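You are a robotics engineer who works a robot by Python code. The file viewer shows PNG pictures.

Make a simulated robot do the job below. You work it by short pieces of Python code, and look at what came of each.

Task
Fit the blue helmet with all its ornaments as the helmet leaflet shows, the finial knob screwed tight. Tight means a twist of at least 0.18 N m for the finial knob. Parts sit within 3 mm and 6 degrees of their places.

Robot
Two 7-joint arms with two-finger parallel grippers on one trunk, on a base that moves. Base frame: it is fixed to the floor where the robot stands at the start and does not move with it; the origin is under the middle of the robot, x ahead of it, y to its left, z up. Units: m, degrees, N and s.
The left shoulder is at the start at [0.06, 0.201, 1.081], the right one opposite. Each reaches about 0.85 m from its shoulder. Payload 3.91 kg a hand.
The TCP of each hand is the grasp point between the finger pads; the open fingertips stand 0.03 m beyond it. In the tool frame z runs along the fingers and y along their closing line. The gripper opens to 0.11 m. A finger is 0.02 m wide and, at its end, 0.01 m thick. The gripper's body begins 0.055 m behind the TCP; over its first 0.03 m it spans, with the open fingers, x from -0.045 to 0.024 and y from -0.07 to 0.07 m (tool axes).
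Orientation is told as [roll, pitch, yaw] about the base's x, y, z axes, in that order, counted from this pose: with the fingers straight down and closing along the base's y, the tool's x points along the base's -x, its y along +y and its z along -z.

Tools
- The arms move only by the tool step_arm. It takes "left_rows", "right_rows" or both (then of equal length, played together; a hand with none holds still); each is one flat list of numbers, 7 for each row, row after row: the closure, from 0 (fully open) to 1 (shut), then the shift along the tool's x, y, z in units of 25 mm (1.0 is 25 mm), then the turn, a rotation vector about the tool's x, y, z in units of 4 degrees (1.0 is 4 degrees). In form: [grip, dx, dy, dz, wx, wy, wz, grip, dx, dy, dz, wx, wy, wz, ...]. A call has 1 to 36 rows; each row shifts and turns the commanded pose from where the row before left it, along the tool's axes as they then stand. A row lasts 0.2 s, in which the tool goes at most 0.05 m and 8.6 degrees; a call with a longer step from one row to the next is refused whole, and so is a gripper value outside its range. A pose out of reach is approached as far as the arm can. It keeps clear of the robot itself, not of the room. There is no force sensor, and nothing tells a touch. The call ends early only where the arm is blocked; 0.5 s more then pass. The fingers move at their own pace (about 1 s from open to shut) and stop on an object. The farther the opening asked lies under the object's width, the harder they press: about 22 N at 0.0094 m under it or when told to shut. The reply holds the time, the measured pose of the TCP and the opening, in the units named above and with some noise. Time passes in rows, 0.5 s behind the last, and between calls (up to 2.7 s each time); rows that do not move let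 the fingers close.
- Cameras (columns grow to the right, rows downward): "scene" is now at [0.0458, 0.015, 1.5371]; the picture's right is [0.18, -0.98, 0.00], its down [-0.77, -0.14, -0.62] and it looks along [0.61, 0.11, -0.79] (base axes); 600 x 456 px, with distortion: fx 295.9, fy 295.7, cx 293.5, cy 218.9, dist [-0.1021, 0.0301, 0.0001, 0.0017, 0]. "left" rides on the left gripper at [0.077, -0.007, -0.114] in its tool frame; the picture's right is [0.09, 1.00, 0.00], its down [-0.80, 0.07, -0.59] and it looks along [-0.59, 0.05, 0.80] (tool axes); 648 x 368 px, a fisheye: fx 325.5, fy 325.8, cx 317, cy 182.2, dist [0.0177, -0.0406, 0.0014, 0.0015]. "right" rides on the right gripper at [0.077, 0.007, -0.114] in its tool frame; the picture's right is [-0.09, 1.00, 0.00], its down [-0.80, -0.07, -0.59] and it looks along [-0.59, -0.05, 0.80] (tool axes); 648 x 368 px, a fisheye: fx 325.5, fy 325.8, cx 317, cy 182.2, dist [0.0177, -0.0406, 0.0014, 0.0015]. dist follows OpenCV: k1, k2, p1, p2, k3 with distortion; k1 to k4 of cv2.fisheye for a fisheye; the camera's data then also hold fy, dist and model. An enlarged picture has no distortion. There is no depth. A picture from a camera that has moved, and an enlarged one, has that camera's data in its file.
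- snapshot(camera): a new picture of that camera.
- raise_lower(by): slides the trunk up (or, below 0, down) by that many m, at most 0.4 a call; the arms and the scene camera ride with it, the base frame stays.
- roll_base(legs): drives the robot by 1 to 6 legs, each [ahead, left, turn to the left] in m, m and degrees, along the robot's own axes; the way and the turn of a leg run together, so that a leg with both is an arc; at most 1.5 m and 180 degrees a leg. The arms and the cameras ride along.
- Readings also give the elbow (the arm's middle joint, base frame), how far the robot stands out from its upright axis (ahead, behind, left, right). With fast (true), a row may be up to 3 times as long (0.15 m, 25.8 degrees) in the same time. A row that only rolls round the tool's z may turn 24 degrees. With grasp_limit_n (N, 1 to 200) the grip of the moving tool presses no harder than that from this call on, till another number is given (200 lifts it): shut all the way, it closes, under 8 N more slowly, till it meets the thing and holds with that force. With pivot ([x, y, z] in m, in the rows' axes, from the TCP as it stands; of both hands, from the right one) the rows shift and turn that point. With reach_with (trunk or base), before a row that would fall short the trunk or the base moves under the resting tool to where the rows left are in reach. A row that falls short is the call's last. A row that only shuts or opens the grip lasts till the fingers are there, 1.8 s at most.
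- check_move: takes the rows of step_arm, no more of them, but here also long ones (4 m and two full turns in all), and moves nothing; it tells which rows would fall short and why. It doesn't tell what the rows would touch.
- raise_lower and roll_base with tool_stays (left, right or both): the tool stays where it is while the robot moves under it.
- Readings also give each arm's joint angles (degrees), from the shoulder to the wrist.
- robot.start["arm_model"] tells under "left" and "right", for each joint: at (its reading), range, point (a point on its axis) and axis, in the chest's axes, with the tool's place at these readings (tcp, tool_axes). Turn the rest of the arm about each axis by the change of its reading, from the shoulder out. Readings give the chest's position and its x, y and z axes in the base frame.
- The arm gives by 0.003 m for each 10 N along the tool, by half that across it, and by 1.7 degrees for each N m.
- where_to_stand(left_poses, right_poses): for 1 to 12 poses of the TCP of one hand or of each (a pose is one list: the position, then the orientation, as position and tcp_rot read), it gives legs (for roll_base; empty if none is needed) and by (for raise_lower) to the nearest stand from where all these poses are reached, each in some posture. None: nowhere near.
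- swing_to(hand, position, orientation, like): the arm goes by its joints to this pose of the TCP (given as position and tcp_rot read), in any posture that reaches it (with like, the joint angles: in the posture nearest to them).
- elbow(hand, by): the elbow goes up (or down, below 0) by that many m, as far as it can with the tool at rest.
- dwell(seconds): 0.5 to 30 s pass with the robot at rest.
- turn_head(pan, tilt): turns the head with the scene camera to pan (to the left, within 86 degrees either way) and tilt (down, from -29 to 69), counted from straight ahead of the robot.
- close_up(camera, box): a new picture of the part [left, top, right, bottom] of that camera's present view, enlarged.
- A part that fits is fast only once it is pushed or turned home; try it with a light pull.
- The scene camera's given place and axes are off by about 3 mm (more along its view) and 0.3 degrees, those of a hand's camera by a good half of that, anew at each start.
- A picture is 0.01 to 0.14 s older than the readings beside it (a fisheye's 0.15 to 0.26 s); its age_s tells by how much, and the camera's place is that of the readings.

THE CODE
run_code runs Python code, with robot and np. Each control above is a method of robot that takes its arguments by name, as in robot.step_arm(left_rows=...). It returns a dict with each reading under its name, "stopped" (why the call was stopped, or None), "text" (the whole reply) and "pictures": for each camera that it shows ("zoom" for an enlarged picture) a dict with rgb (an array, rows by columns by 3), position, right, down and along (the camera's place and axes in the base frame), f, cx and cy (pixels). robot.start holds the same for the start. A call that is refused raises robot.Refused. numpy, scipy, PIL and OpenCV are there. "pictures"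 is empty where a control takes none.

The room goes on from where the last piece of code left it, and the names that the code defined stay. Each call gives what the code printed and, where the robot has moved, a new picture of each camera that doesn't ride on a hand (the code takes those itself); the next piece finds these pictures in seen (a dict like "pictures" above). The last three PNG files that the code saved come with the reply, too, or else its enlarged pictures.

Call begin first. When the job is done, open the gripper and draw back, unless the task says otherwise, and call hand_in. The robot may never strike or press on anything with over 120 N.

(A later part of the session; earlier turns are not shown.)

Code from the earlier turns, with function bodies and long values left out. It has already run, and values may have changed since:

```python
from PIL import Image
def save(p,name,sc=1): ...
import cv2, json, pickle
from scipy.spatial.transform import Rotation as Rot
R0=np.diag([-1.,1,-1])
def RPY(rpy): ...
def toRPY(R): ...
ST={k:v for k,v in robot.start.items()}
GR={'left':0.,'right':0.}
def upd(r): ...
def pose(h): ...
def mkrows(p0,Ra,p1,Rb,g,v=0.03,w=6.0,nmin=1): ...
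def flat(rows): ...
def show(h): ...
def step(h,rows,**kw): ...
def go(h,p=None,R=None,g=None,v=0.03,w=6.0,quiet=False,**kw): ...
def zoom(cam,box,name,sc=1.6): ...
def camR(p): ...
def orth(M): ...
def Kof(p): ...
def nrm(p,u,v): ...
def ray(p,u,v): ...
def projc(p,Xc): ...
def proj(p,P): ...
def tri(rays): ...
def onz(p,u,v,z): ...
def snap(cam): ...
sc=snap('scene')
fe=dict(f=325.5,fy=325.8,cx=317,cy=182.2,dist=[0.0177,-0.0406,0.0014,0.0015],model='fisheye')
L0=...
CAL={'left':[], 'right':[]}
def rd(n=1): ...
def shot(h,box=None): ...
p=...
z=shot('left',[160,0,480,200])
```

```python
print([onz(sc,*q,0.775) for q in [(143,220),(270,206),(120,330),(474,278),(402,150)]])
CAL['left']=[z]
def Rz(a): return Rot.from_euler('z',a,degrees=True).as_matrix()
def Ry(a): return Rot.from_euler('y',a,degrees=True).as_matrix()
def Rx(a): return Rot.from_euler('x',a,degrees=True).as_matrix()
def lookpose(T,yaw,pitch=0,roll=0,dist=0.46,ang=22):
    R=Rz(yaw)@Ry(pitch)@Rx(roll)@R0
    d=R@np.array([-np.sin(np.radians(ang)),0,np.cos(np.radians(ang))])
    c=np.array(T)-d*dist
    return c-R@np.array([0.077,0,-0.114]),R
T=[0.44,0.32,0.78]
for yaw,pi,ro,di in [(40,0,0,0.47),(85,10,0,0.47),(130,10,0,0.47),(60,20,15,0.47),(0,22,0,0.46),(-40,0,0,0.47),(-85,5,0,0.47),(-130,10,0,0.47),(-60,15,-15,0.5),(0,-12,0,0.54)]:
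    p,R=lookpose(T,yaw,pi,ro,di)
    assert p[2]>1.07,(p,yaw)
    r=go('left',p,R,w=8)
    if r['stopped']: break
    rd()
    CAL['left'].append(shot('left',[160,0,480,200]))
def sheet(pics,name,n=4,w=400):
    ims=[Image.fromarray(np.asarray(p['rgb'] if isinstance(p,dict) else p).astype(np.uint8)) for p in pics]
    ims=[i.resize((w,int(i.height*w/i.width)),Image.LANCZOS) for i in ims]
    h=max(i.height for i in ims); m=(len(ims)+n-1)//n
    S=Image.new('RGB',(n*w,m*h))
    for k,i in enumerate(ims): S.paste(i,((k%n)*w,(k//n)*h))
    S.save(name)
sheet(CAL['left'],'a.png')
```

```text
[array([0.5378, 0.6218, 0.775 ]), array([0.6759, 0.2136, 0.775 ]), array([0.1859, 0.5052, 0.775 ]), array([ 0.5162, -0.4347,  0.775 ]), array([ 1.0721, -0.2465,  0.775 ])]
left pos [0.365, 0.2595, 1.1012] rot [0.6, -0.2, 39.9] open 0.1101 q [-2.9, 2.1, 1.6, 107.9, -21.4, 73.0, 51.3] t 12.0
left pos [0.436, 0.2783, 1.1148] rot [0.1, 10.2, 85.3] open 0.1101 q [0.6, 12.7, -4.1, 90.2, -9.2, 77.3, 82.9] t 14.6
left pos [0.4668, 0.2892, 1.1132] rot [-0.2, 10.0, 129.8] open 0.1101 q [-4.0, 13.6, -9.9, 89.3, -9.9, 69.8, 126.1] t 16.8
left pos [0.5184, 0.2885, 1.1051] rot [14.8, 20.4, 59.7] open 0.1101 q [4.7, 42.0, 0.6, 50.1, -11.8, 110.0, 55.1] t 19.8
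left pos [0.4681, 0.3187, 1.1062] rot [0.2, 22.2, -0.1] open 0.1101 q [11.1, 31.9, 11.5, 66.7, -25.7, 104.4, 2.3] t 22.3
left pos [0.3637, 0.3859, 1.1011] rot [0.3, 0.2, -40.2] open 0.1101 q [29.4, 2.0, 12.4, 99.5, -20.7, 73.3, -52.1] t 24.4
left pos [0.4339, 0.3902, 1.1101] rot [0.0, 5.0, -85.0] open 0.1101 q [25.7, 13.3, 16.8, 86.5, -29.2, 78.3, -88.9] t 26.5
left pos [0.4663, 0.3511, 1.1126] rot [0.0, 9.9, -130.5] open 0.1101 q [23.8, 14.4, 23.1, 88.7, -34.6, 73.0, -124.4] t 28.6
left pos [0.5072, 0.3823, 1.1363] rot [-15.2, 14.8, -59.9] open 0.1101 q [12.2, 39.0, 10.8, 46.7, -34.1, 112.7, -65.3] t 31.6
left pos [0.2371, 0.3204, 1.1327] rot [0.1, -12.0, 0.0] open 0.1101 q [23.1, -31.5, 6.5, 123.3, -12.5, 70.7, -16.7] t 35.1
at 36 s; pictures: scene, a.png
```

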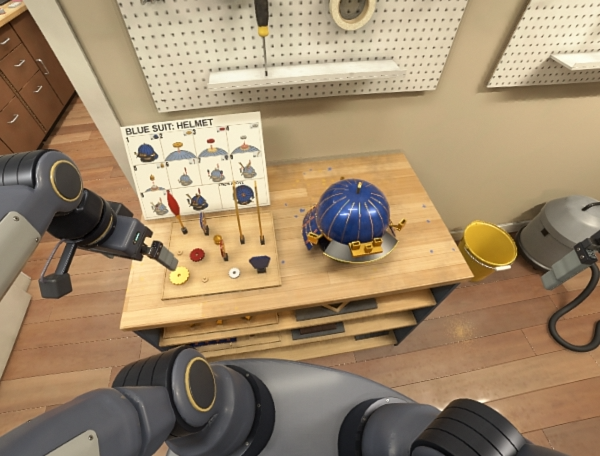

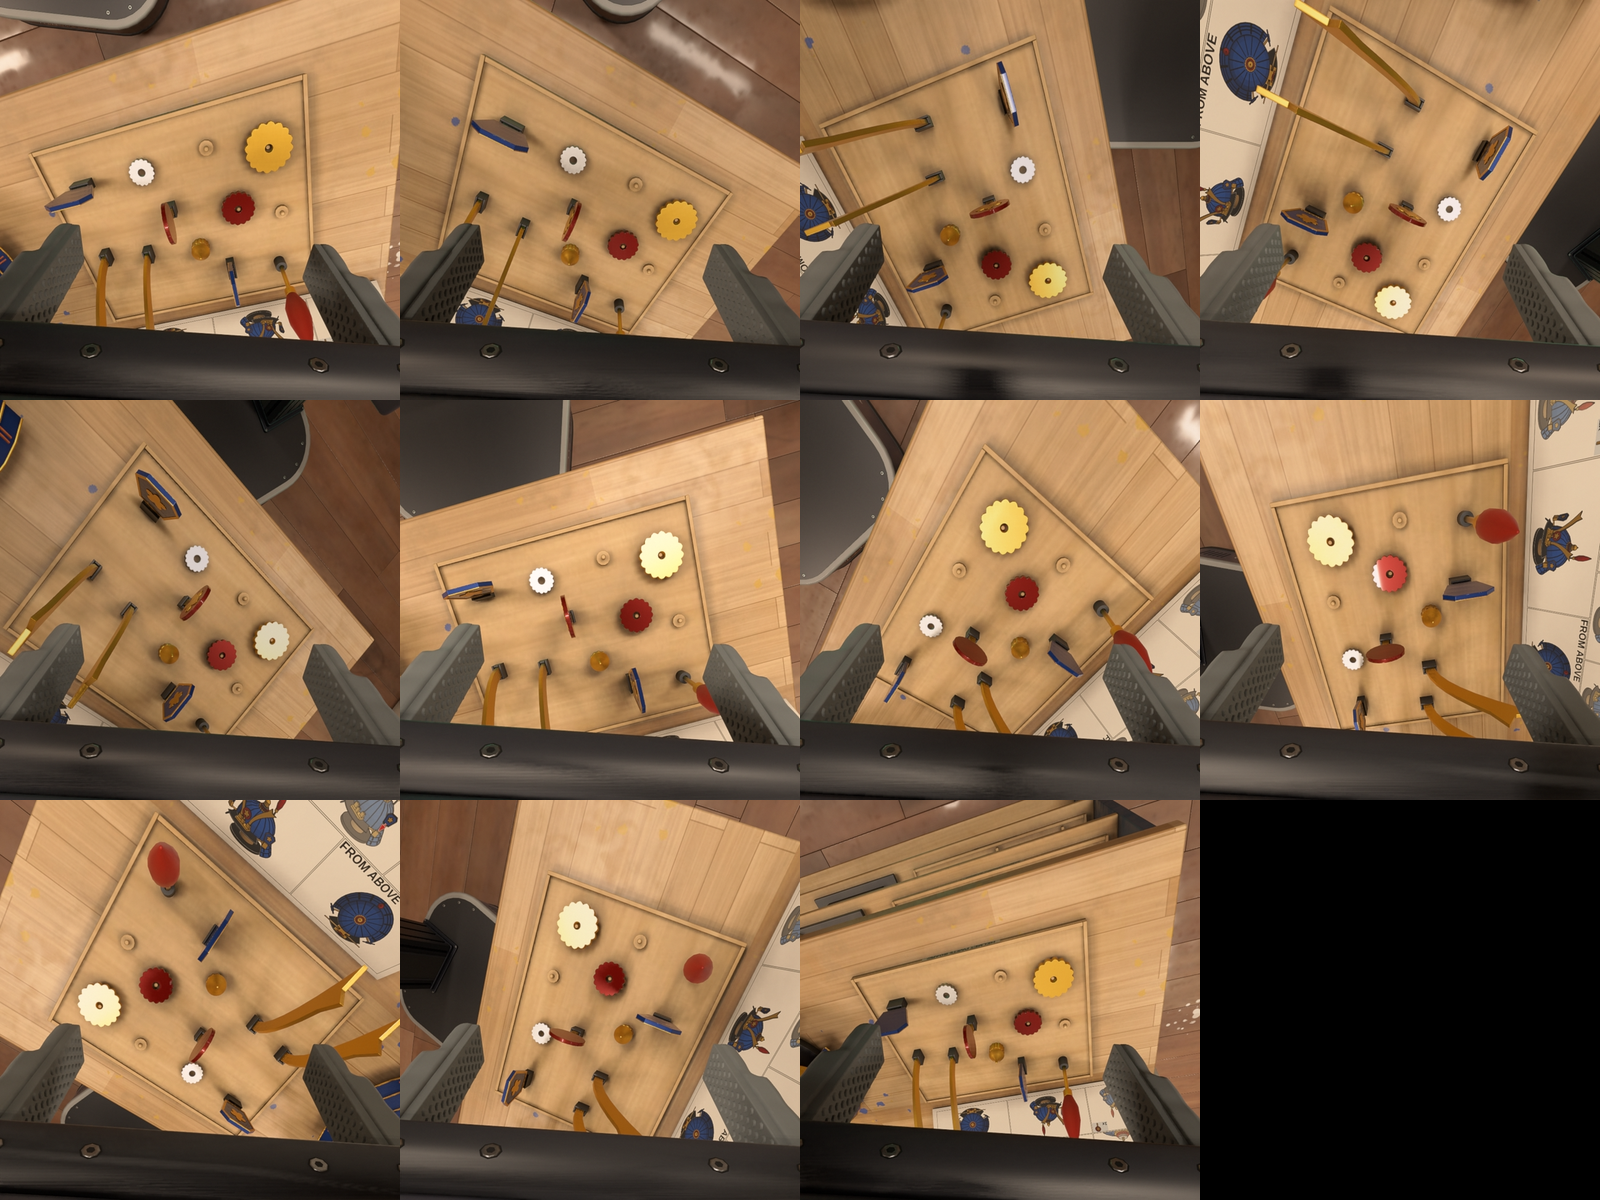

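```python
from scipy.optimize import least_squares
from scipy import ndimage as ndi
def ortho(p,cx,cy,z,half,res,P=None):
    # picture up = +x, picture left = +y
    n=int(2*half/res); a=(np.arange(n)-(n-1)/2)*res
    X=cx-a[:,None]+0*a[None]; Y=cy-a[None]+0*a[:,None]
    W=np.stack([X,Y,0*X+z],-1).reshape(-1,3)
    Xc=(W-p['position'])@orth(camR(p))
    if p.get('dist') is None: uv=np.stack([p['f']*Xc[:,0]/Xc[:,2]+p['cx'],p['f']*Xc[:,1]/Xc[:,2]+p['cy']],1)
    else: uv=projc(p,Xc)
    uv=uv.reshape(n,n,2).astype(np.float32)
    return cv2.remap(np.asarray(p['rgb']).astype(np.uint8),uv[...,0],uv[...,1],cv2.INTER_CUBIC),uv
def tracks_from(pics,c,z,half=0.26,res=0.0006,maxd=0.012):
    sift=cv2.SIFT_create(contrastThreshold=0.008)
    F=[]
    for p in pics:
        im,uv=ortho(p,c[0],c[1],z,half,res)
        H,W=p['rgb'].shape[:2]
        m=((uv[...,0]>4)&(uv[...,0]<W-4)&(uv[...,1]>4)&(uv[...,1]<H*0.78)).astype(np.uint8)
        g=cv2.cvtColor(im,cv2.COLOR_RGB2GRAY)
        m&=(ndi.gaussian_filter(im[...,0].astype(float),6)>110).astype(np.uint8)
        m=cv2.erode(m,np.ones((7,7)))
        kp=sift.detect(g,m); 
        seen_=set();k2=[]
        for k in kp:
            key=(round(k.pt[0],1),round(k.pt[1],1))
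            if key in seen_ or k.size>30: continue
            seen_.add(key);k.angle=0;k2.append(k)
        kp,de=sift.compute(g,k2)
        xy=np.array([k.pt for k in kp])
        px=np.stack([ndi.map_coordinates(uv[...,i],[xy[:,1],xy[:,0]],order=1) for i in (0,1)],1)
        F.append((xy*res,de/np.linalg.norm(de,axis=1,keepdims=True),px))
    par={}
    def fd(a):
        while par.setdefault(a,a)!=a: a=par[a]
        return a
    for i in range(len(F)):
        for j in range(i):
            D=np.linalg.norm(F[i][0][:,None]-F[j][0][None],axis=2)
            S=F[i][1]@F[j][1].T; S[D>maxd]=0
            b=S.argmax(1);a=S.argmax(0)
            for k,l in enumerate(b):
                if a[l]==k and S[k,l]>0.93: par[fd((i,k))]=fd((j,l))
    G={}
    for a in list(par): G.setdefault(fd(a),[]).append(a)
    T=[[(i,F[i][2][k]) for i,k in g] for g in G.values() if len(g)>=3 and len(set(i for i,k in g))==len(g)]
    return T
def corr(p,x):
    q=dict(p);R=orth(camR(p))
    q['position']=np.array(p['position'])+R@x[:3]
    R2=R@Rot.from_rotvec(x[3:6]).as_matrix()
    q['right'],q['down'],q['along']=R2.T
    return q
def resid(pics,T,xs):
    Q=[corr(p,x) for p,x in zip(pics,xs)]
    Rs=[orth(camR(q)) for q in Q]
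    out=[];Xs=[]
    for t in T:
        rs=[]
        for i,px in t:
            q=Q[i];d=Rs[i]@np.array([(px[0]-q['cx'])/q['f'],(px[1]-q['cy'])/q['f'],1]);rs.append((q['position'],d/np.linalg.norm(d)))
        A=sum(np.eye(3)-np.outer(d,d) for o,d in rs);b=sum(o-d*(d@o) for o,d in rs)
        X=np.linalg.solve(A,b);Xs.append(X)
        e=[]
        for i,px in t:
            q=Q[i];c=(X-q['position'])@Rs[i];e+= [q['f']*c[0]/c[2]+q['cx']-px[0],q['f']*c[1]/c[2]+q['cy']-px[1]]
        out.append(np.array(e))
    return out,np.array(Xs)
def calib(pics,T):
    x=np.zeros(6)
    for th in (3,1.5,1.0,None):
        s=least_squares(lambda x:np.concatenate(resid(pics,T,[x]*len(pics))[0]),x,loss='soft_l1',f_scale=0.5,x_scale=1e-3);x=s.x
        e,X=resid(pics,T,[x]*len(pics))
        print(len(T),sum(map(len,T)),x[:3]*1000,np.degrees(x[3:]),'rms',np.sqrt(np.mean(np.concatenate(e)**2)))
        if th: T=[t for t,k in zip(T,e) if np.abs(k).max()<th*1.5]
    print('sd',np.sqrt(np.diag(np.linalg.inv(s.jac.T@s.jac)))*0.4*1000)
    return x,T,X
TL=tracks_from(CAL['left'],(0.44,0.32),0.785)
print(len(TL), np.sqrt(np.mean(np.concatenate(resid(CAL['left'],TL,[np.zeros(6)]*11)[0])**2)))
xl,TL2,XL=calib(CAL['left'],TL)
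print(np.sort(XL[:,2]).round(4))
```

```text
861 2.0724217554991653
861 3917 [-0.8217 -1.7943  8.0031] [-0.2889 -0.254   0.8026] rms 1.5912741690515728
772 3558 [-0.7898 -1.9663  8.3991] [-0.3002 -0.2581  0.7988] rms 1.039336286180002
575 2465 [-0.7603 -3.2456 11.4866] [-0.364  -0.2973  0.8899] rms 0.8360219800175839
336 1221 [-0.5509 -4.3506 13.9258] [-0.4282 -0.3504  0.946 ] rms 0.6494835591411865
sd [0.2066 0.2725 0.5666 0.4466 0.585  0.9762]
[0.7745 0.7746 0.7755 0.7756 0.7756 0.7757 0.7764 0.7765 0.7767 0.7771 0.7771 0.7772 0.7774 0.7775 0.7775 0.7776 0.7778 0.7779 0.7779 0.778  0.7781 0.7781
 0.7781 0.7782 0.7782 0.7782 0.7783 0.7783 0.7784 0.7784 0.7784 0.7784 0.7784 0.7785 0.7785 0.7786 0.7786 0.7786 0.7786 0.7787 0.7787 0.7787 0.7787 0.7787
 0.7788 0.7788 0.7788 0.7788 0.7788 0.7788 0.7789 0.7789 0.7789 0.7789 0.7789 0.779  0.779  0.779  0.779  0.7791 0.7791 0.7792 0.7792 0.7793 0.7794 0.7794
 0.7794 0.7794 0.7794 0.7794 0.7794 0.7795 0.7795 0.7795 0.7796 0.7796 0.7796 0.7796 0.7797 0.7797 0.7799 0.7799 0.7799 0.7799 0.78   0.7801 0.7801 0.7801
 0.7802 0.7802 0.7802 0.7803 0.7803 0.7803 0.7804 0.7804 0.7804 0.7805 0.7806 0.7806 0.7806 0.7807 0.7807 0.7808 0.7808 0.7808 0.7808 0.7808 0.7808 0.7808
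 0.7808 0.7809 0.7809 0.781  0.781  0.781  0.7811 0.7811 0.7812 0.7812 0.7813 0.7813 0.7813 0.7813 0.7813 0.7814 0.7814 0.7815 0.7815 0.7815 0.7816 0.7817
 0.7818 0.7818 0.7818 0.7818 0.7818 0.7818 0.7819 0.7819 0.782  0.782  0.782  0.782  0.7821 0.7821 0.7822 0.7822 0.7822 0.7822 0.7822 0.7823 0.7823 0.7823
 0.7824 0.7824 0.7825 0.7825 0.7825 0.7826 0.7827 0.7827 0.7828 0.7828 0.7829 0.783  0.7831 0.7831 0.7831 0.7833 0.7833 0.7835 0.7838 0.784  0.784  0.784
 0.784  0.7841 0.7841 0.7842 0.7842 0.7843 0.7844 0.7844 0.7845 0.7845 0.7846 0.7847 0.7849 0.7849 0.785  0.785  0.7851 0.7857 0.7857 0.7857 0.7858 0.7858
 0.7859 0.7859 0.7862 0.7863 0.7864 0.7865 0.7866 0.7866 0.7866 0.7866 0.7867 0.7868 0.7868 0.7869 0.7873 0.7873 0.7874 0.7876 0.7877 0.7877 0.7879 0.788
 0.788  0.788  0.788  0.7882 0.7883 0.7884 0.7885 0.7886 0.7887 0.7887 0.7888 0.7889 0.7889 0.789  0.7892 0.7892 0.7892 0.7893 0.7893 0.7893 0.7893 0.7895
 0.7896 0.7897 0.7898 0.7898 0.7898 0.7898 0.7899 0.79   0.79   0.7901 0.7902 0.7903 0.7904 0.7905 0.7906 0.7907 0.7909 0.7911 0.7911 0.7912 0.7914 0.7915
 0.7916 0.7919 0.7919 0.7919 0.792  0.792  0.7921 0.7921 0.7922 0.7923 0.7925 0.7926 0.7926 0.7928 0.7929 0.7932 0.7934 0.7936 0.7936 0.7937 0.7938 0.7939
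 0.7941 0.7941 0.7946 0.7953 0.7954 0.7962 0.7964 0.7965 0.7966 0.7967 0.7967 0.797  0.7973 0.7973 0.7976 0.7976 0.7977 0.7979 0.7981 0.7983 0.7987 0.7988
 0.7989 0.799  0.799  0.7991 0.7996 0.7998 0.8    0.8001 0.8008 0.801  0.8014 0.8016 0.8034 0.8037 0.8039 0.804  0.8051 0.807  0.81   0.8129 0.8149 0.8165
 0.818  0.8183 0.819  0.8199 0.8227 0.8432]
at 36 s; pictures: none, as the robot has not moved
```

```python
ims=[]
for p in CAL['left']:
    im,_=ortho(p,0.43,0.32,0.795,0.14,0.0005)
    for k in range(0,560,80):
        im[k,:]=(0,255,255); im[:,k]=(0,255,255)
    ims.append(im)
sheet(ims,'a.png',4,480)
for p in CAL['left']:
    Rc=orth(camR(p)); print(p['tR'].T@(p['position']-p['tp']), Rot.from_matrix(p['tR'].T@Rc).as_rotvec(degrees=True),p['f'],p['cx'],p['cy'])
```

```text
[ 0.0776 -0.0062 -0.1143] [-29.4674 -26.8404  81.8356] 530.7 316.3 493.1
[ 0.0779 -0.007  -0.1136] [-29.1932 -27.0744  81.8476] 530.7 316.3 493.1
[ 0.0759 -0.0068 -0.1127] [-29.3697 -27.0267  81.7389] 530.7 316.3 493.1
[ 0.0762 -0.0064 -0.1132] [-29.4897 -27.048   81.8613] 530.7 316.3 493.1
[ 0.0765 -0.0073 -0.1141] [-29.5427 -26.9494  81.789 ] 530.7 316.3 493.1
[ 0.0767 -0.0038 -0.1132] [-29.5032 -26.9473  81.8546] 530.7 316.3 493.1
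[ 0.0757 -0.0057 -0.114 ] [-29.3754 -26.762   81.9404] 530.7 316.3 493.1
[ 0.0771 -0.0082 -0.1133] [-29.5072 -26.974   81.7237] 530.7 316.3 493.1
[ 0.078  -0.0076 -0.1136] [-29.3392 -26.9537  81.9024] 530.7 316.3 493.1
[ 0.0758 -0.0056 -0.1138] [-29.3106 -27.0022  81.8415] 530.7 316.3 493.1
[ 0.0769 -0.0069 -0.1136] [-29.3842 -27.0151  81.89  ] 530.7 316.3 493.1
at 36 s; pictures: a.png
```

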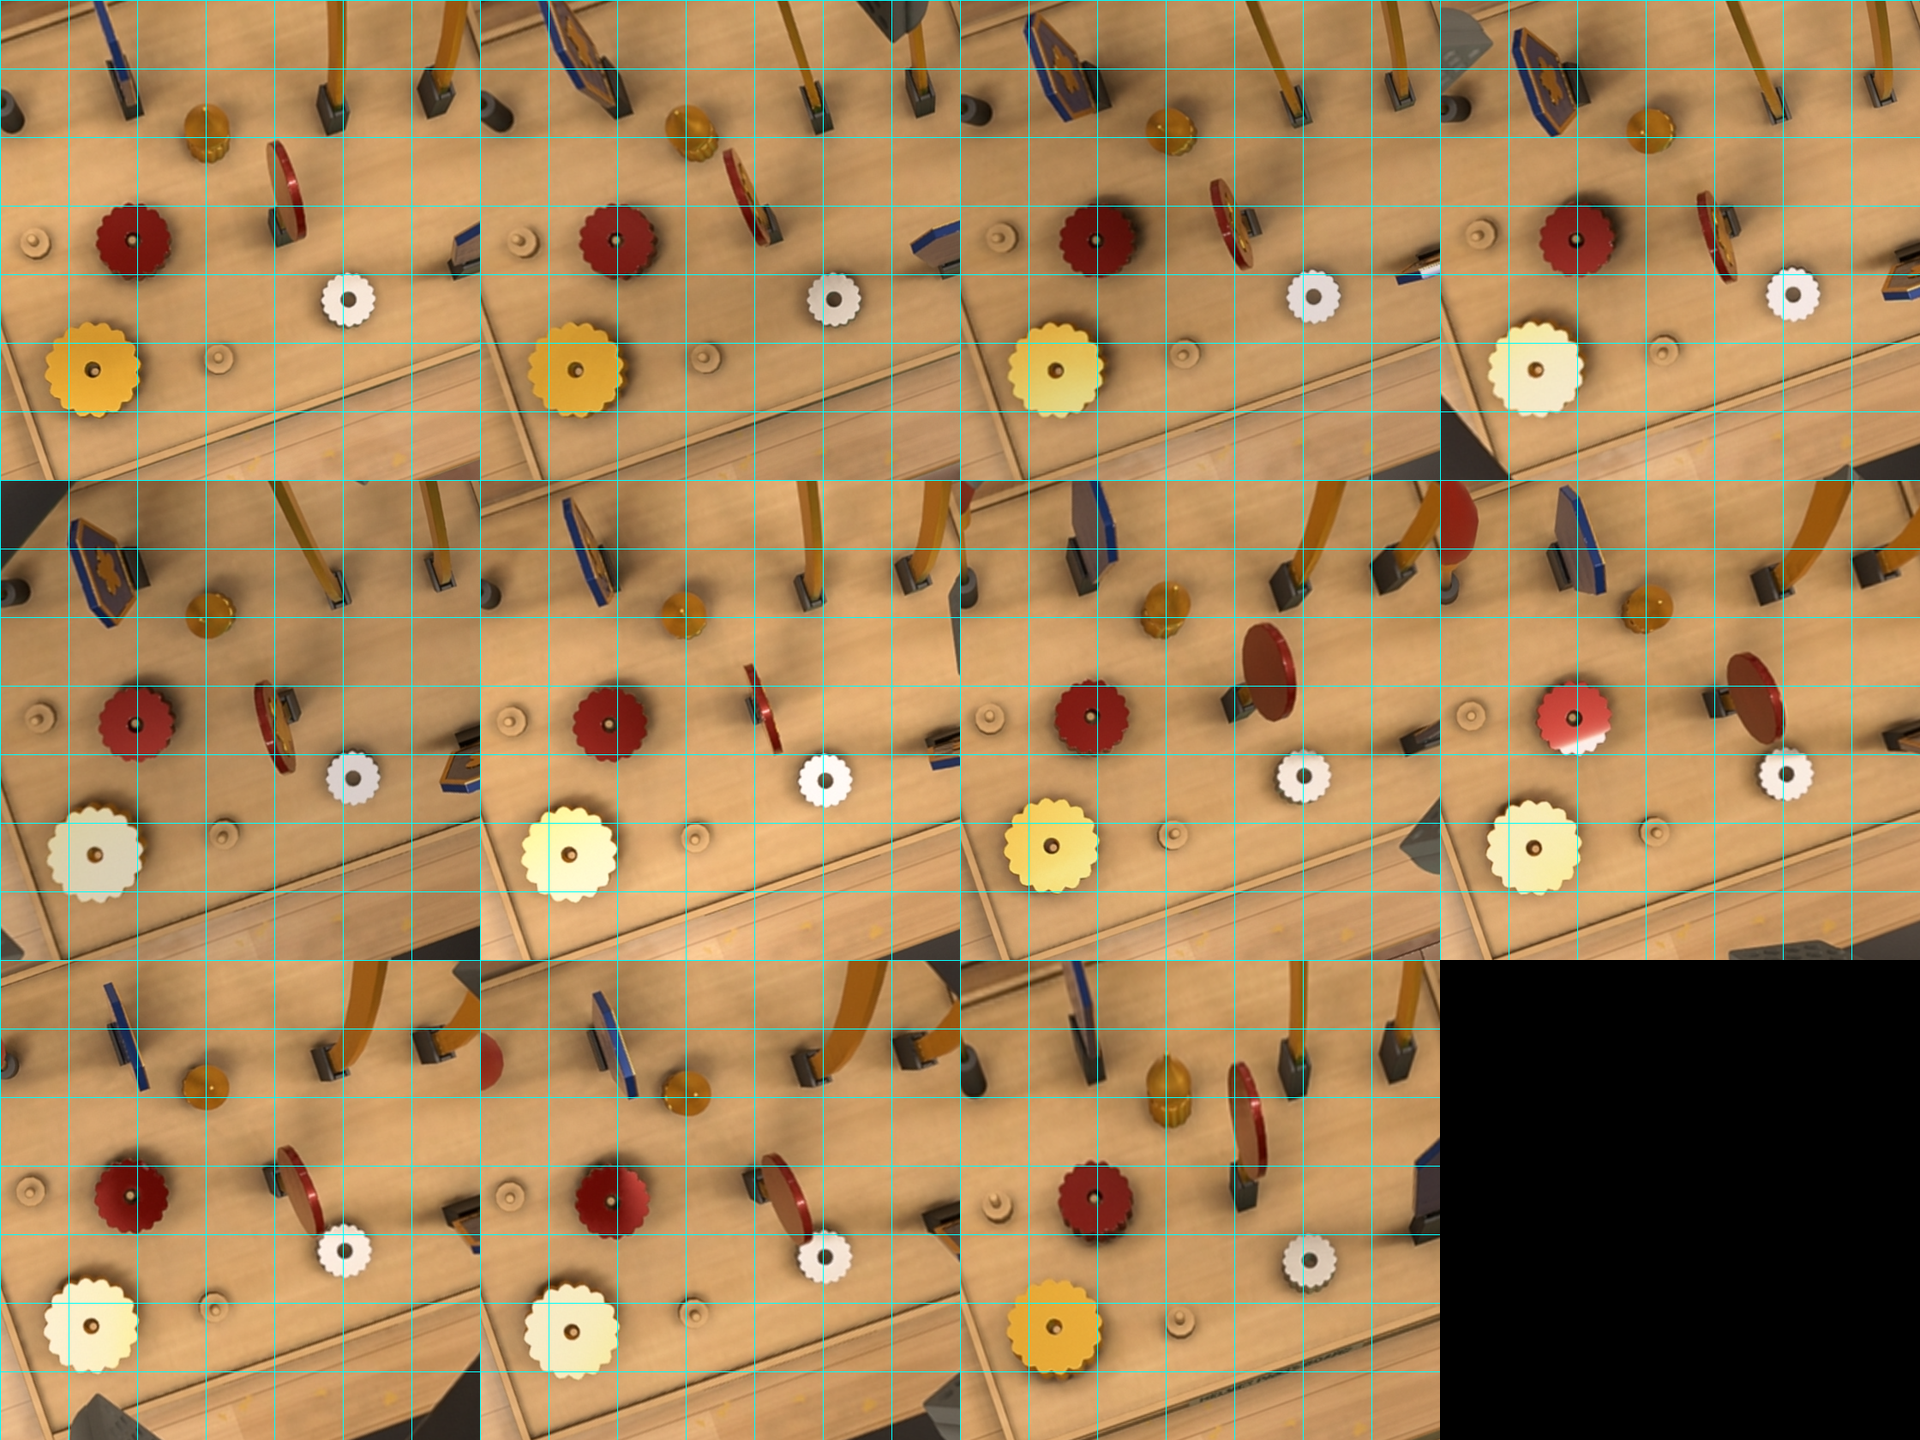

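```python
from scipy.sparse import lil_matrix
def BA(pics,T,sp=0.002,sr=0.005,px=0.4,x0=None):
    n=len(pics)
    I=np.array([i for t in T for i,_ in t]);J=np.array([k for k,t in enumerate(T) for _ in t]);U=np.array([q for t in T for _,q in t])
    P=np.array([p['position'] for p in pics]);Rs=np.array([orth(camR(p)) for p in pics])
    f=np.array([p['f'] for p in pics]);c=np.array([[p['cx'],p['cy']] for p in pics])
    if x0 is None: x0=np.zeros((n,6))
    X0=resid(pics,T,x0)[1]
    def fun(v):
        x=v[:6*n].reshape(n,6);X=v[6*n:].reshape(-1,3)
        Pp=P+np.einsum('nij,nj->ni',Rs,x[:,:3]);Rp=Rs@Rot.from_rotvec(x[:,3:]).as_matrix()
        C=np.einsum('ni,nij->nj',X[J]-Pp[I],Rp[I])
        e=(f[I,None]*C[:,:2]/C[:,2:]+c[I]-U)/px
        return np.concatenate([e.ravel(),(x/np.array([sp]*3+[sr]*3)).ravel()*0.3])
    S=lil_matrix((2*len(I)+6*n,6*n+3*len(T)),dtype=int)
    for k,(i,j) in enumerate(zip(I,J)):
        S[2*k:2*k+2,6*i:6*i+6]=1;S[2*k:2*k+2,6*n+3*j:6*n+3*j+3]=1
    for k in range(6*n): S[2*len(I)+k,k]=1
    v=np.concatenate([x0.ravel(),X0.ravel()])
    from scipy.optimize._numdiff import approx_derivative, group_columns
    import scipy.sparse as sps, scipy.sparse.linalg as spl
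    S=S.tocsc();grp=group_columns(S)
    for it in range(12):
        r=fun(v);Jm=approx_derivative(fun,v,method='2-point',abs_step=1e-7,sparsity=(S,grp))
        e=np.linalg.norm(r[:2*len(I)].reshape(-1,2),axis=1)
        w=np.concatenate([np.repeat(1/(1+(e/1.5)**2),2),np.ones(6*n)])
        W=sps.diags(w);H=(Jm.T@W@Jm).tocsc()
        v=v-spl.spsolve(H+sps.eye(H.shape[0])*1e-3,Jm.T@(w*r))
    e=np.linalg.norm(fun(v)[:2*len(I)].reshape(-1,2),axis=1)*px
    return v[:6*n].reshape(n,6),v[6*n:].reshape(-1,3),e,J
x,X,e,J=BA(CAL['left'],TL)
print(np.percentile(e,[25,50,75,90]))
np.set_printoptions(precision=2)
print(np.c_[x[:,:3]*1000,np.degrees(x[:,3:])])
good=[k for k in range(len(TL)) if e[J==k].max()<0.8 and len(TL[k])>=4]
print(len(good))
TG=[TL[k] for k in good]
x,X,e,J=BA(CAL['left'],TG,x0=x,px=0.3)
print(np.percentile(e,[25,50,75,90]))
print(np.c_[x[:,:3]*1000,np.degrees(x[:,3:])])
for p,xx in zip(CAL['left'],x):
    q=corr(p,xx); print(p['tR'].T@(q['position']-p['tp'])*1000, Rot.from_matrix(p['tR'].T@orth(camR(q))).as_rotvec(degrees=True))
np.set_printoptions(precision=4)
im,_=ortho(corr(CAL['left'][5],x[5]),0.44,0.32,0.785,0.26,0.0005)
for P in X: cv2.circle(im,(int((0.32-P[1])/0.0005+520),int((0.44-P[0])/0.0005+520)),3,(0,255,255),1)
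Image.fromarray(im).save('a.png')
print(np.sort(X[:,2]))
```

```text
[0.1293 0.2434 0.5553 1.6968]
[[ 0.22  0.2   0.39  0.03 -0.09  0.01]
 [ 0.8   1.14  0.71  0.01  0.   -0.02]
 [-0.04  0.62  0.26 -0.09 -0.06  0.01]
 [ 0.02  0.96  0.55  0.01 -0.12 -0.07]
 [-0.51  2.13  1.12 -0.   -0.13 -0.  ]
 [-1.45  1.89  0.88 -0.06 -0.13 -0.05]
 [-1.02 -1.15 -1.02 -0.08 -0.1  -0.13]
 [ 0.49  0.58  0.51  0.13 -0.22  0.02]
 [ 0.2   2.51  0.77  0.03 -0.14 -0.01]
 [ 0.17  0.78  0.07 -0.08  0.04 -0.05]
 [-0.34 -0.8  -1.68 -0.04  0.1   0.  ]]
248
[0.1  0.16 0.27 0.44]
[[ 0.46  0.15  0.37  0.04 -0.12 -0.01]
 [ 0.77  1.04  0.65  0.02  0.   -0.03]
 [ 0.29  0.67  0.29 -0.07 -0.1  -0.02]
 [ 0.25  0.61  0.37 -0.02 -0.15 -0.1 ]
 [-0.65  2.21  1.19  0.01 -0.13 -0.01]
 [-1.29  1.88  0.88 -0.07 -0.15 -0.06]
 [-1.05 -1.18 -0.99 -0.06 -0.08 -0.14]
 [ 0.21  0.67  0.51  0.15 -0.18  0.06]
 [ 0.09  2.48  0.77  0.04 -0.13  0.01]
 [ 0.37  1.07  0.2  -0.05  0.04 -0.06]
 [-0.11 -0.5  -1.62  0.03  0.09 -0.02]]
[  77.3    -5.71 -114.08] [-29.35 -26.9   81.87]
[  76.73   -6.13 -113.65] [-29.17 -27.06  81.83]
[  75.17   -6.45 -112.82] [-29.35 -27.16  81.74]
[  75.54   -6.08 -113.3 ] [-29.38 -27.2   81.81]
[  73.98   -7.76 -114.49] [-29.44 -27.05  81.82]
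[  74.54   -4.86 -113.59] [-29.44 -27.13  81.83]
[  77.09   -6.9  -114.05] [-29.33 -26.9   81.82]
[  76.26   -7.91 -113.31] [-29.28 -27.    81.86]
[  75.61   -7.34 -114.42] [-29.22 -27.02  81.95]
[  74.87   -5.1  -114.28] [-29.36 -27.02  81.76]
[  78.21   -7.13 -114.58] [-29.42 -26.93  81.84]
[0.7721 0.7722 0.7723 0.7725 0.7725 0.7726 0.7726 0.7727 0.7727 0.7727 0.7727 0.7728 0.7728 0.7728 0.7728 0.7728 0.7729 0.7729 0.7729 0.7729 0.7729 0.7729
 0.7729 0.7729 0.7729 0.773  0.773  0.773  0.773  0.773  0.773  0.773  0.773  0.773  0.773  0.773  0.773  0.773  0.773  0.773  0.773  0.7731 0.7731 0.7731
 0.7731 0.7731 0.7731 0.7731 0.7731 0.7731 0.7731 0.7731 0.7731 0.7731 0.7731 0.7731 0.7731 0.7731 0.7731 0.7732 0.7732 0.7732 0.7732 0.7732 0.7732 0.7732
 0.7732 0.7732 0.7732 0.7732 0.7732 0.7732 0.7732 0.7732 0.7732 0.7732 0.7732 0.7732 0.7732 0.7732 0.7732 0.7732 0.7732 0.7732 0.7732 0.7732 0.7732 0.7732
 0.7732 0.7733 0.7733 0.7733 0.7733 0.7733 0.7733 0.7733 0.7733 0.7733 0.7733 0.7733 0.7733 0.7733 0.7733 0.7733 0.7733 0.7733 0.7733 0.7733 0.7733 0.7733
 0.7733 0.7733 0.7733 0.7733 0.7733 0.7734 0.7734 0.7734 0.7734 0.7734 0.7734 0.7734 0.7734 0.7734 0.7734 0.7734 0.7734 0.7734 0.7734 0.7734 0.7734 0.7735
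 0.7735 0.7735 0.7735 0.7735 0.7735 0.7735 0.7735 0.7736 0.7736 0.7736 0.7736 0.7736 0.7736 0.7736 0.7737 0.7737 0.7737 0.7737 0.7739 0.7742 0.7747 0.7748
 0.7796 0.7804 0.7805 0.7805 0.7806 0.7807 0.7807 0.7808 0.7808 0.7808 0.7809 0.7809 0.7811 0.7811 0.7811 0.7811 0.7811 0.7812 0.7812 0.7812 0.7813 0.7813
 0.7813 0.7814 0.7814 0.7814 0.7815 0.7819 0.7819 0.7823 0.7829 0.7835 0.7841 0.7842 0.7846 0.7859 0.7864 0.7871 0.7884 0.7885 0.7885 0.7888 0.7888 0.7889
 0.7889 0.7889 0.7889 0.7889 0.7889 0.7889 0.7889 0.7889 0.789  0.789  0.789  0.789  0.789  0.7891 0.7891 0.7891 0.7892 0.7893 0.7893 0.7936 0.7937 0.7945
 0.7945 0.7946 0.7946 0.7947 0.7947 0.7948 0.7948 0.7948 0.7949 0.7949 0.795  0.795  0.7951 0.7951 0.7951 0.7952 0.7952 0.7952 0.7952 0.7953 0.7955 0.7955
 0.7956 0.7959 0.796  0.8041 0.8094 0.8188]
at 36 s; pictures: a.png
```

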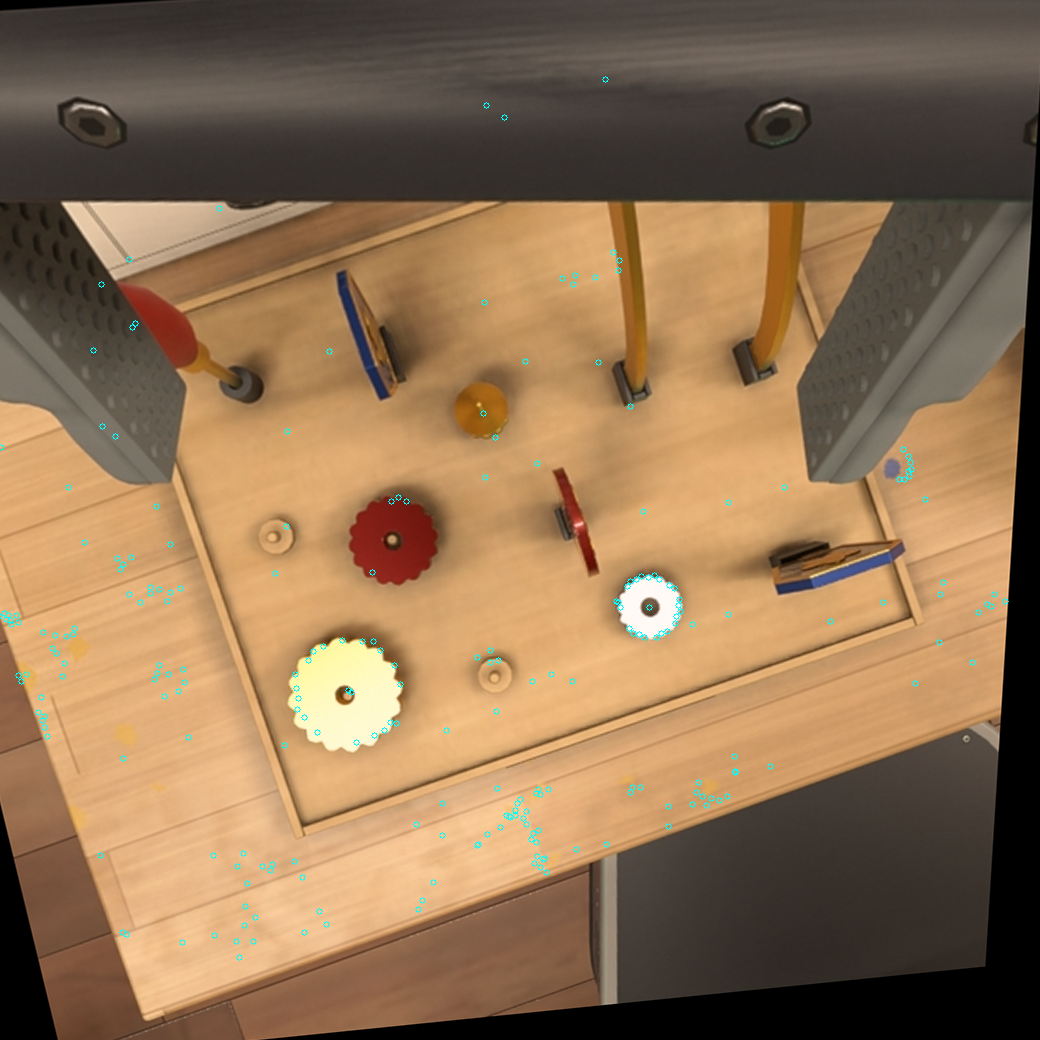

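```python
CALX={'left':x}; MAP0=X.copy()
go('left',[0.30,0.32,1.16],[0,0,0])
r=upd(robot.roll_base(legs=[[0,0,19.1]])); print(r['text'])
r=upd(robot.roll_base(legs=[[0,-0.2,0]])); print(r['text'])
r=upd(robot.turn_head(pan=0,tilt=55))
```

```text
left pos [0.3027, 0.321, 1.1589] rot [-0.2, -0.3, 0.2] open 0.1101 q [24.6, -12.7, 16.6, 106.4, -16.1, 82.8, -6.7] t 36.7
clock: 38.0
left_position: [0.1789, 0.4024, 1.159]
left_tcp_rot: [-0.2, -0.4, 19.2]
left_opening: 0.1101
left_joint angles: [24.6, -13.0, 16.5, 106.6, -16.0, 82.6, -6.8]
left_elbow: [-0.1031, 0.267, 1.3997]
right_position: [0.3825, -0.2484, 1.1988]
right_tcp_rot: [0.1, 0.3, 19.2]
right_opening: 0.1101
right_joint angles: [-41.3, -20.0, -34.6, 99.2, -31.4, 99.4, 4.0]
right_elbow: [0.1017, -0.3668, 1.3512]
trunk travel left (down, up): [-0.525, 0.065]
robot x, y, heading: [-0.0022, 0.0011, 19.2]
stands out: [0.346, 0.287, 0.391, 0.449]
chest position: [0.0001, 0.0002, 1.0817]
chest axes: [[0.9445, 0.3285, -0.0006], [-0.3285, 0.9445, 0.0001], [0.0006, 0.0001, 1.0]]
head pan, tilt: [10.6, 51.7]
clock: 40.0
left_position: [0.2453, 0.2128, 1.1586]
left_tcp_rot: [-0.2, -0.4, 19.2]
left_opening: 0.1101
left_joint angles: [24.6, -12.9, 16.6, 106.6, -16.1, 82.7, -6.8]
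left_elbow: [-0.0356, 0.0764, 1.4006]
right_position: [0.4495, -0.438, 1.1993]
right_tcp_rot: [0.2, 0.2, 19.2]
right_opening: 0.1101
right_joint angles: [-41.3, -20.1, -34.7, 99.2, -31.4, 99.3, 4.0]
right_elbow: [0.1641, -0.5593, 1.3505]
trunk travel left (down, up): [-0.525, 0.065]
robot x, y, heading: [0.0645, -0.1855, 19.0]
stands out: [0.346, 0.287, 0.39, 0.45]
chest position: [0.0657, -0.1885, 1.0814]
chest axes: [[0.9446, 0.3283, -0.0005], [-0.3283, 0.9446, 0.0005], [0.0007, -0.0003, 1.0]]
head pan, tilt: [10.6, 51.7]
at 41 s; pictures: scene
```

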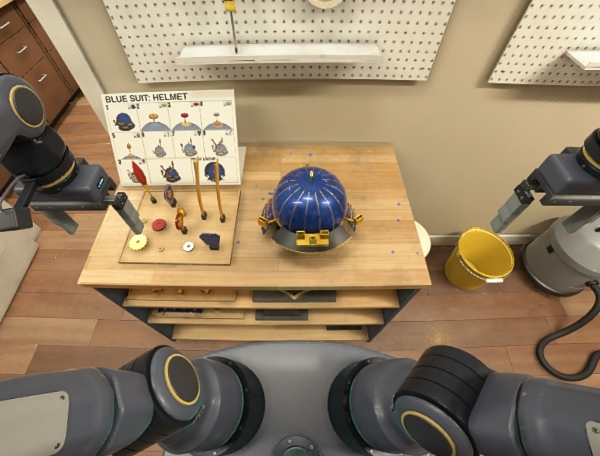

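```python
B=Rz(-19.0)
def tob(p):
    q=dict(p)
    for k in ('position','right','down','along','tp'):
        if k in q: q[k]=B@np.array(q[k],float)
    if 'tR' in q: q['tR']=B@q['tR']
    return q
def pose(h): return B@np.array(ST[h+'_position'],float), B@RPY(ST[h+'_tcp_rot'])
def show(h):
    p,R=pose(h); print(h,'pos',p,'rpy',toRPY(R).round(1),'open',ST[h+'_opening'],'q',ST[h+'_joint angles'],'t',ST['clock'])
def shot(h,box=None):
    if box is None: p=robot.snapshot(camera=h)['pictures'][h]
    else: p=robot.close_up(camera=h,box=[float(b) for b in box])['pictures']['zoom']
    p=tob(p); p['cam']=h
    if h!='scene': p['tp'],p['tR']=pose(h); p['open']=ST[h+'_opening']
    return p
TRAY=[tob(corr(p,xx)) for p,xx in zip(CAL['left'],CALX['left'])]
MAP0=MAP0@B.T
WIDE=[160,0,480,200]
def chk(h,p,R):
    p0,Ra=pose(h); R=np.array(R,float)
    if R.shape==(3,): R=RPY(R)
    rows=mkrows(p0,Ra,np.array(p,float),R,GR[h],0.04,8)
    if len(rows)>36: rows=mkrows(p0,Ra,np.array(p,float),R,GR[h],0.1,20)
    return robot.check_move(**{h+'_rows':flat(rows)})
show('left');show('right')
HP=[]
T=[0.53,-0.245,0.88]
for yaw,pi,ro,di in [(0,-15,0,0.42),(45,-10,0,0.40),(85,-10,0,0.40),(60,15,0,0.38),(0,20,0,0.38),(-45,5,0,0.38),(-80,0,0,0.38)]:
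    p,R=lookpose(T,yaw,pi,ro,di)
    c=chk('right',p,R); print(yaw,p,c['text'][:300])
```

```text
left pos [0.3012 0.1219 1.1584] rpy [-0.2 -0.4  0.2] open 0.1101 q [24.6, -12.9, 16.5, 106.6, -16.1, 82.7, -6.8] t 41.1
right pos [ 0.2818 -0.5595  1.198 ] rpy [0.2 0.2 0.2] open 0.1101 q [-41.3, -20.1, -34.6, 99.2, -31.4, 99.3, 4.0] t 41.1
0 [ 0.3811 -0.245   1.1252] every row is in reach
45 [ 0.4477 -0.3273  1.1203] every row is in reach
85 [ 0.5199 -0.3609  1.1203] every row is in reach
60 [ 0.5293 -0.2462  1.1271] every row is in reach
0 [ 0.5501 -0.245   1.1263] every row is in reach
-45 [ 0.4987 -0.2137  1.1231] every row is in reach
-80 [ 0.5187 -0.1806  1.1183] every row is in reach
at 41 s; pictures: scene
```

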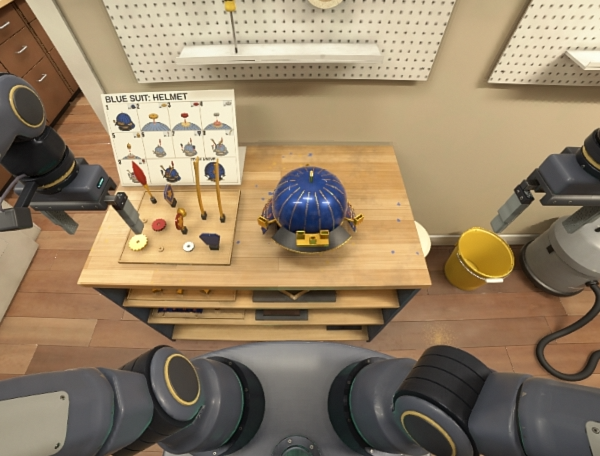

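```python
FE=dict(fe)
def fishpx(h,P):
    s=shot(h); return proj(s,P)
def zat(h,P,half=54,base=None):
    s=base if base is not None else shot(h)
    u,v=proj(s,P); H,W=s['rgb'].shape[:2]
    u=np.clip(u,half,W-half); hv=half*(0.76 if h=='scene' else 0.56)
    v=np.clip(v,hv,H-hv)
    return shot(h,[u-half,v-hv,u+half,v+hv])
HP=[];HZ=[]
for yaw,pi,ro,di in [(0,-15,0,0.42),(45,-10,0,0.40),(85,-10,0,0.40),(60,15,0,0.38),(0,20,0,0.38),(-45,5,0,0.38),(-80,0,0,0.38)]:
    p,R=lookpose(T,yaw,pi,ro,di)
    r=go('right',p,R,w=8)
    if r['stopped']: break
    rd()
    HP.append(shot('right',[130,0,510,200]))
    s=shot('right')
    HZ.append([zat('right',P,54,s) for P in ([0.445,-0.25,0.89],[0.50,-0.135,0.89],[0.50,-0.36,0.89],[0.549,-0.245,0.99],[0.65,-0.24,0.93])])
sheet(HP,'a.png',4,480)
sheet([z for zz in HZ[:4] for z in zz],'b.png',5,380)
sheet([z for zz in HZ[4:] for z in zz],'c.png',5,380)
print([ (z['f'],z['rgb'].shape) for z in HZ[0]])
```

```text
right pos [ 0.3802 -0.2457  1.1255] rpy [  0.1 -15.   -0. ] open 0.1101 q [-54.6, 13.9, -16.3, 106.0, -23.8, 62.9, 47.5] t 44.5
right pos [ 0.4489 -0.3276  1.1223] rpy [  0.1 -10.   45. ] open 0.1101 q [-30.8, 16.2, -14.2, 95.5, -11.4, 66.1, -24.4] t 46.8
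right pos [ 0.5215 -0.3598  1.1188] rpy [ 0.2 -9.9 85.1] open 0.1101 q [-15.4, 28.3, -7.2, 75.4, -6.9, 77.4, -74.5] t 48.9
right pos [ 0.5265 -0.2457  1.129 ] rpy [-0.2 15.1 59.8] open 0.1101 q [-36.1, 49.5, -16.3, 52.3, -14.7, 100.0, -35.2] t 50.8
right pos [ 0.5528 -0.2451  1.1245] rpy [ 0.4 19.9  0.4] open 0.1101 q [-25.3, 59.6, -12.9, 31.2, -1.2, 114.9, 19.3] t 53.4
right pos [ 0.4974 -0.2137  1.1233] rpy [ -0.4   5.3 -45.2] open 0.1101 q [-41.3, 40.9, -22.9, 67.3, 1.1, 84.2, 67.9] t 55.5
right pos [ 0.5188 -0.1807  1.1182] rpy [  0.3  -0.2 -80.3] open 0.1101 q [-47.4, 48.2, -31.0, 60.8, 4.1, 83.6, 103.5] t 57.5
[(1762.4, (648, 648, 3)), (1638.9, (648, 648, 3)), (1692.4, (648, 648, 3)), (1926.2, (648, 648, 3)), (1923.6, (648, 648, 3))]
at 58 s; pictures: scene, a.png, b.png, c.png
```

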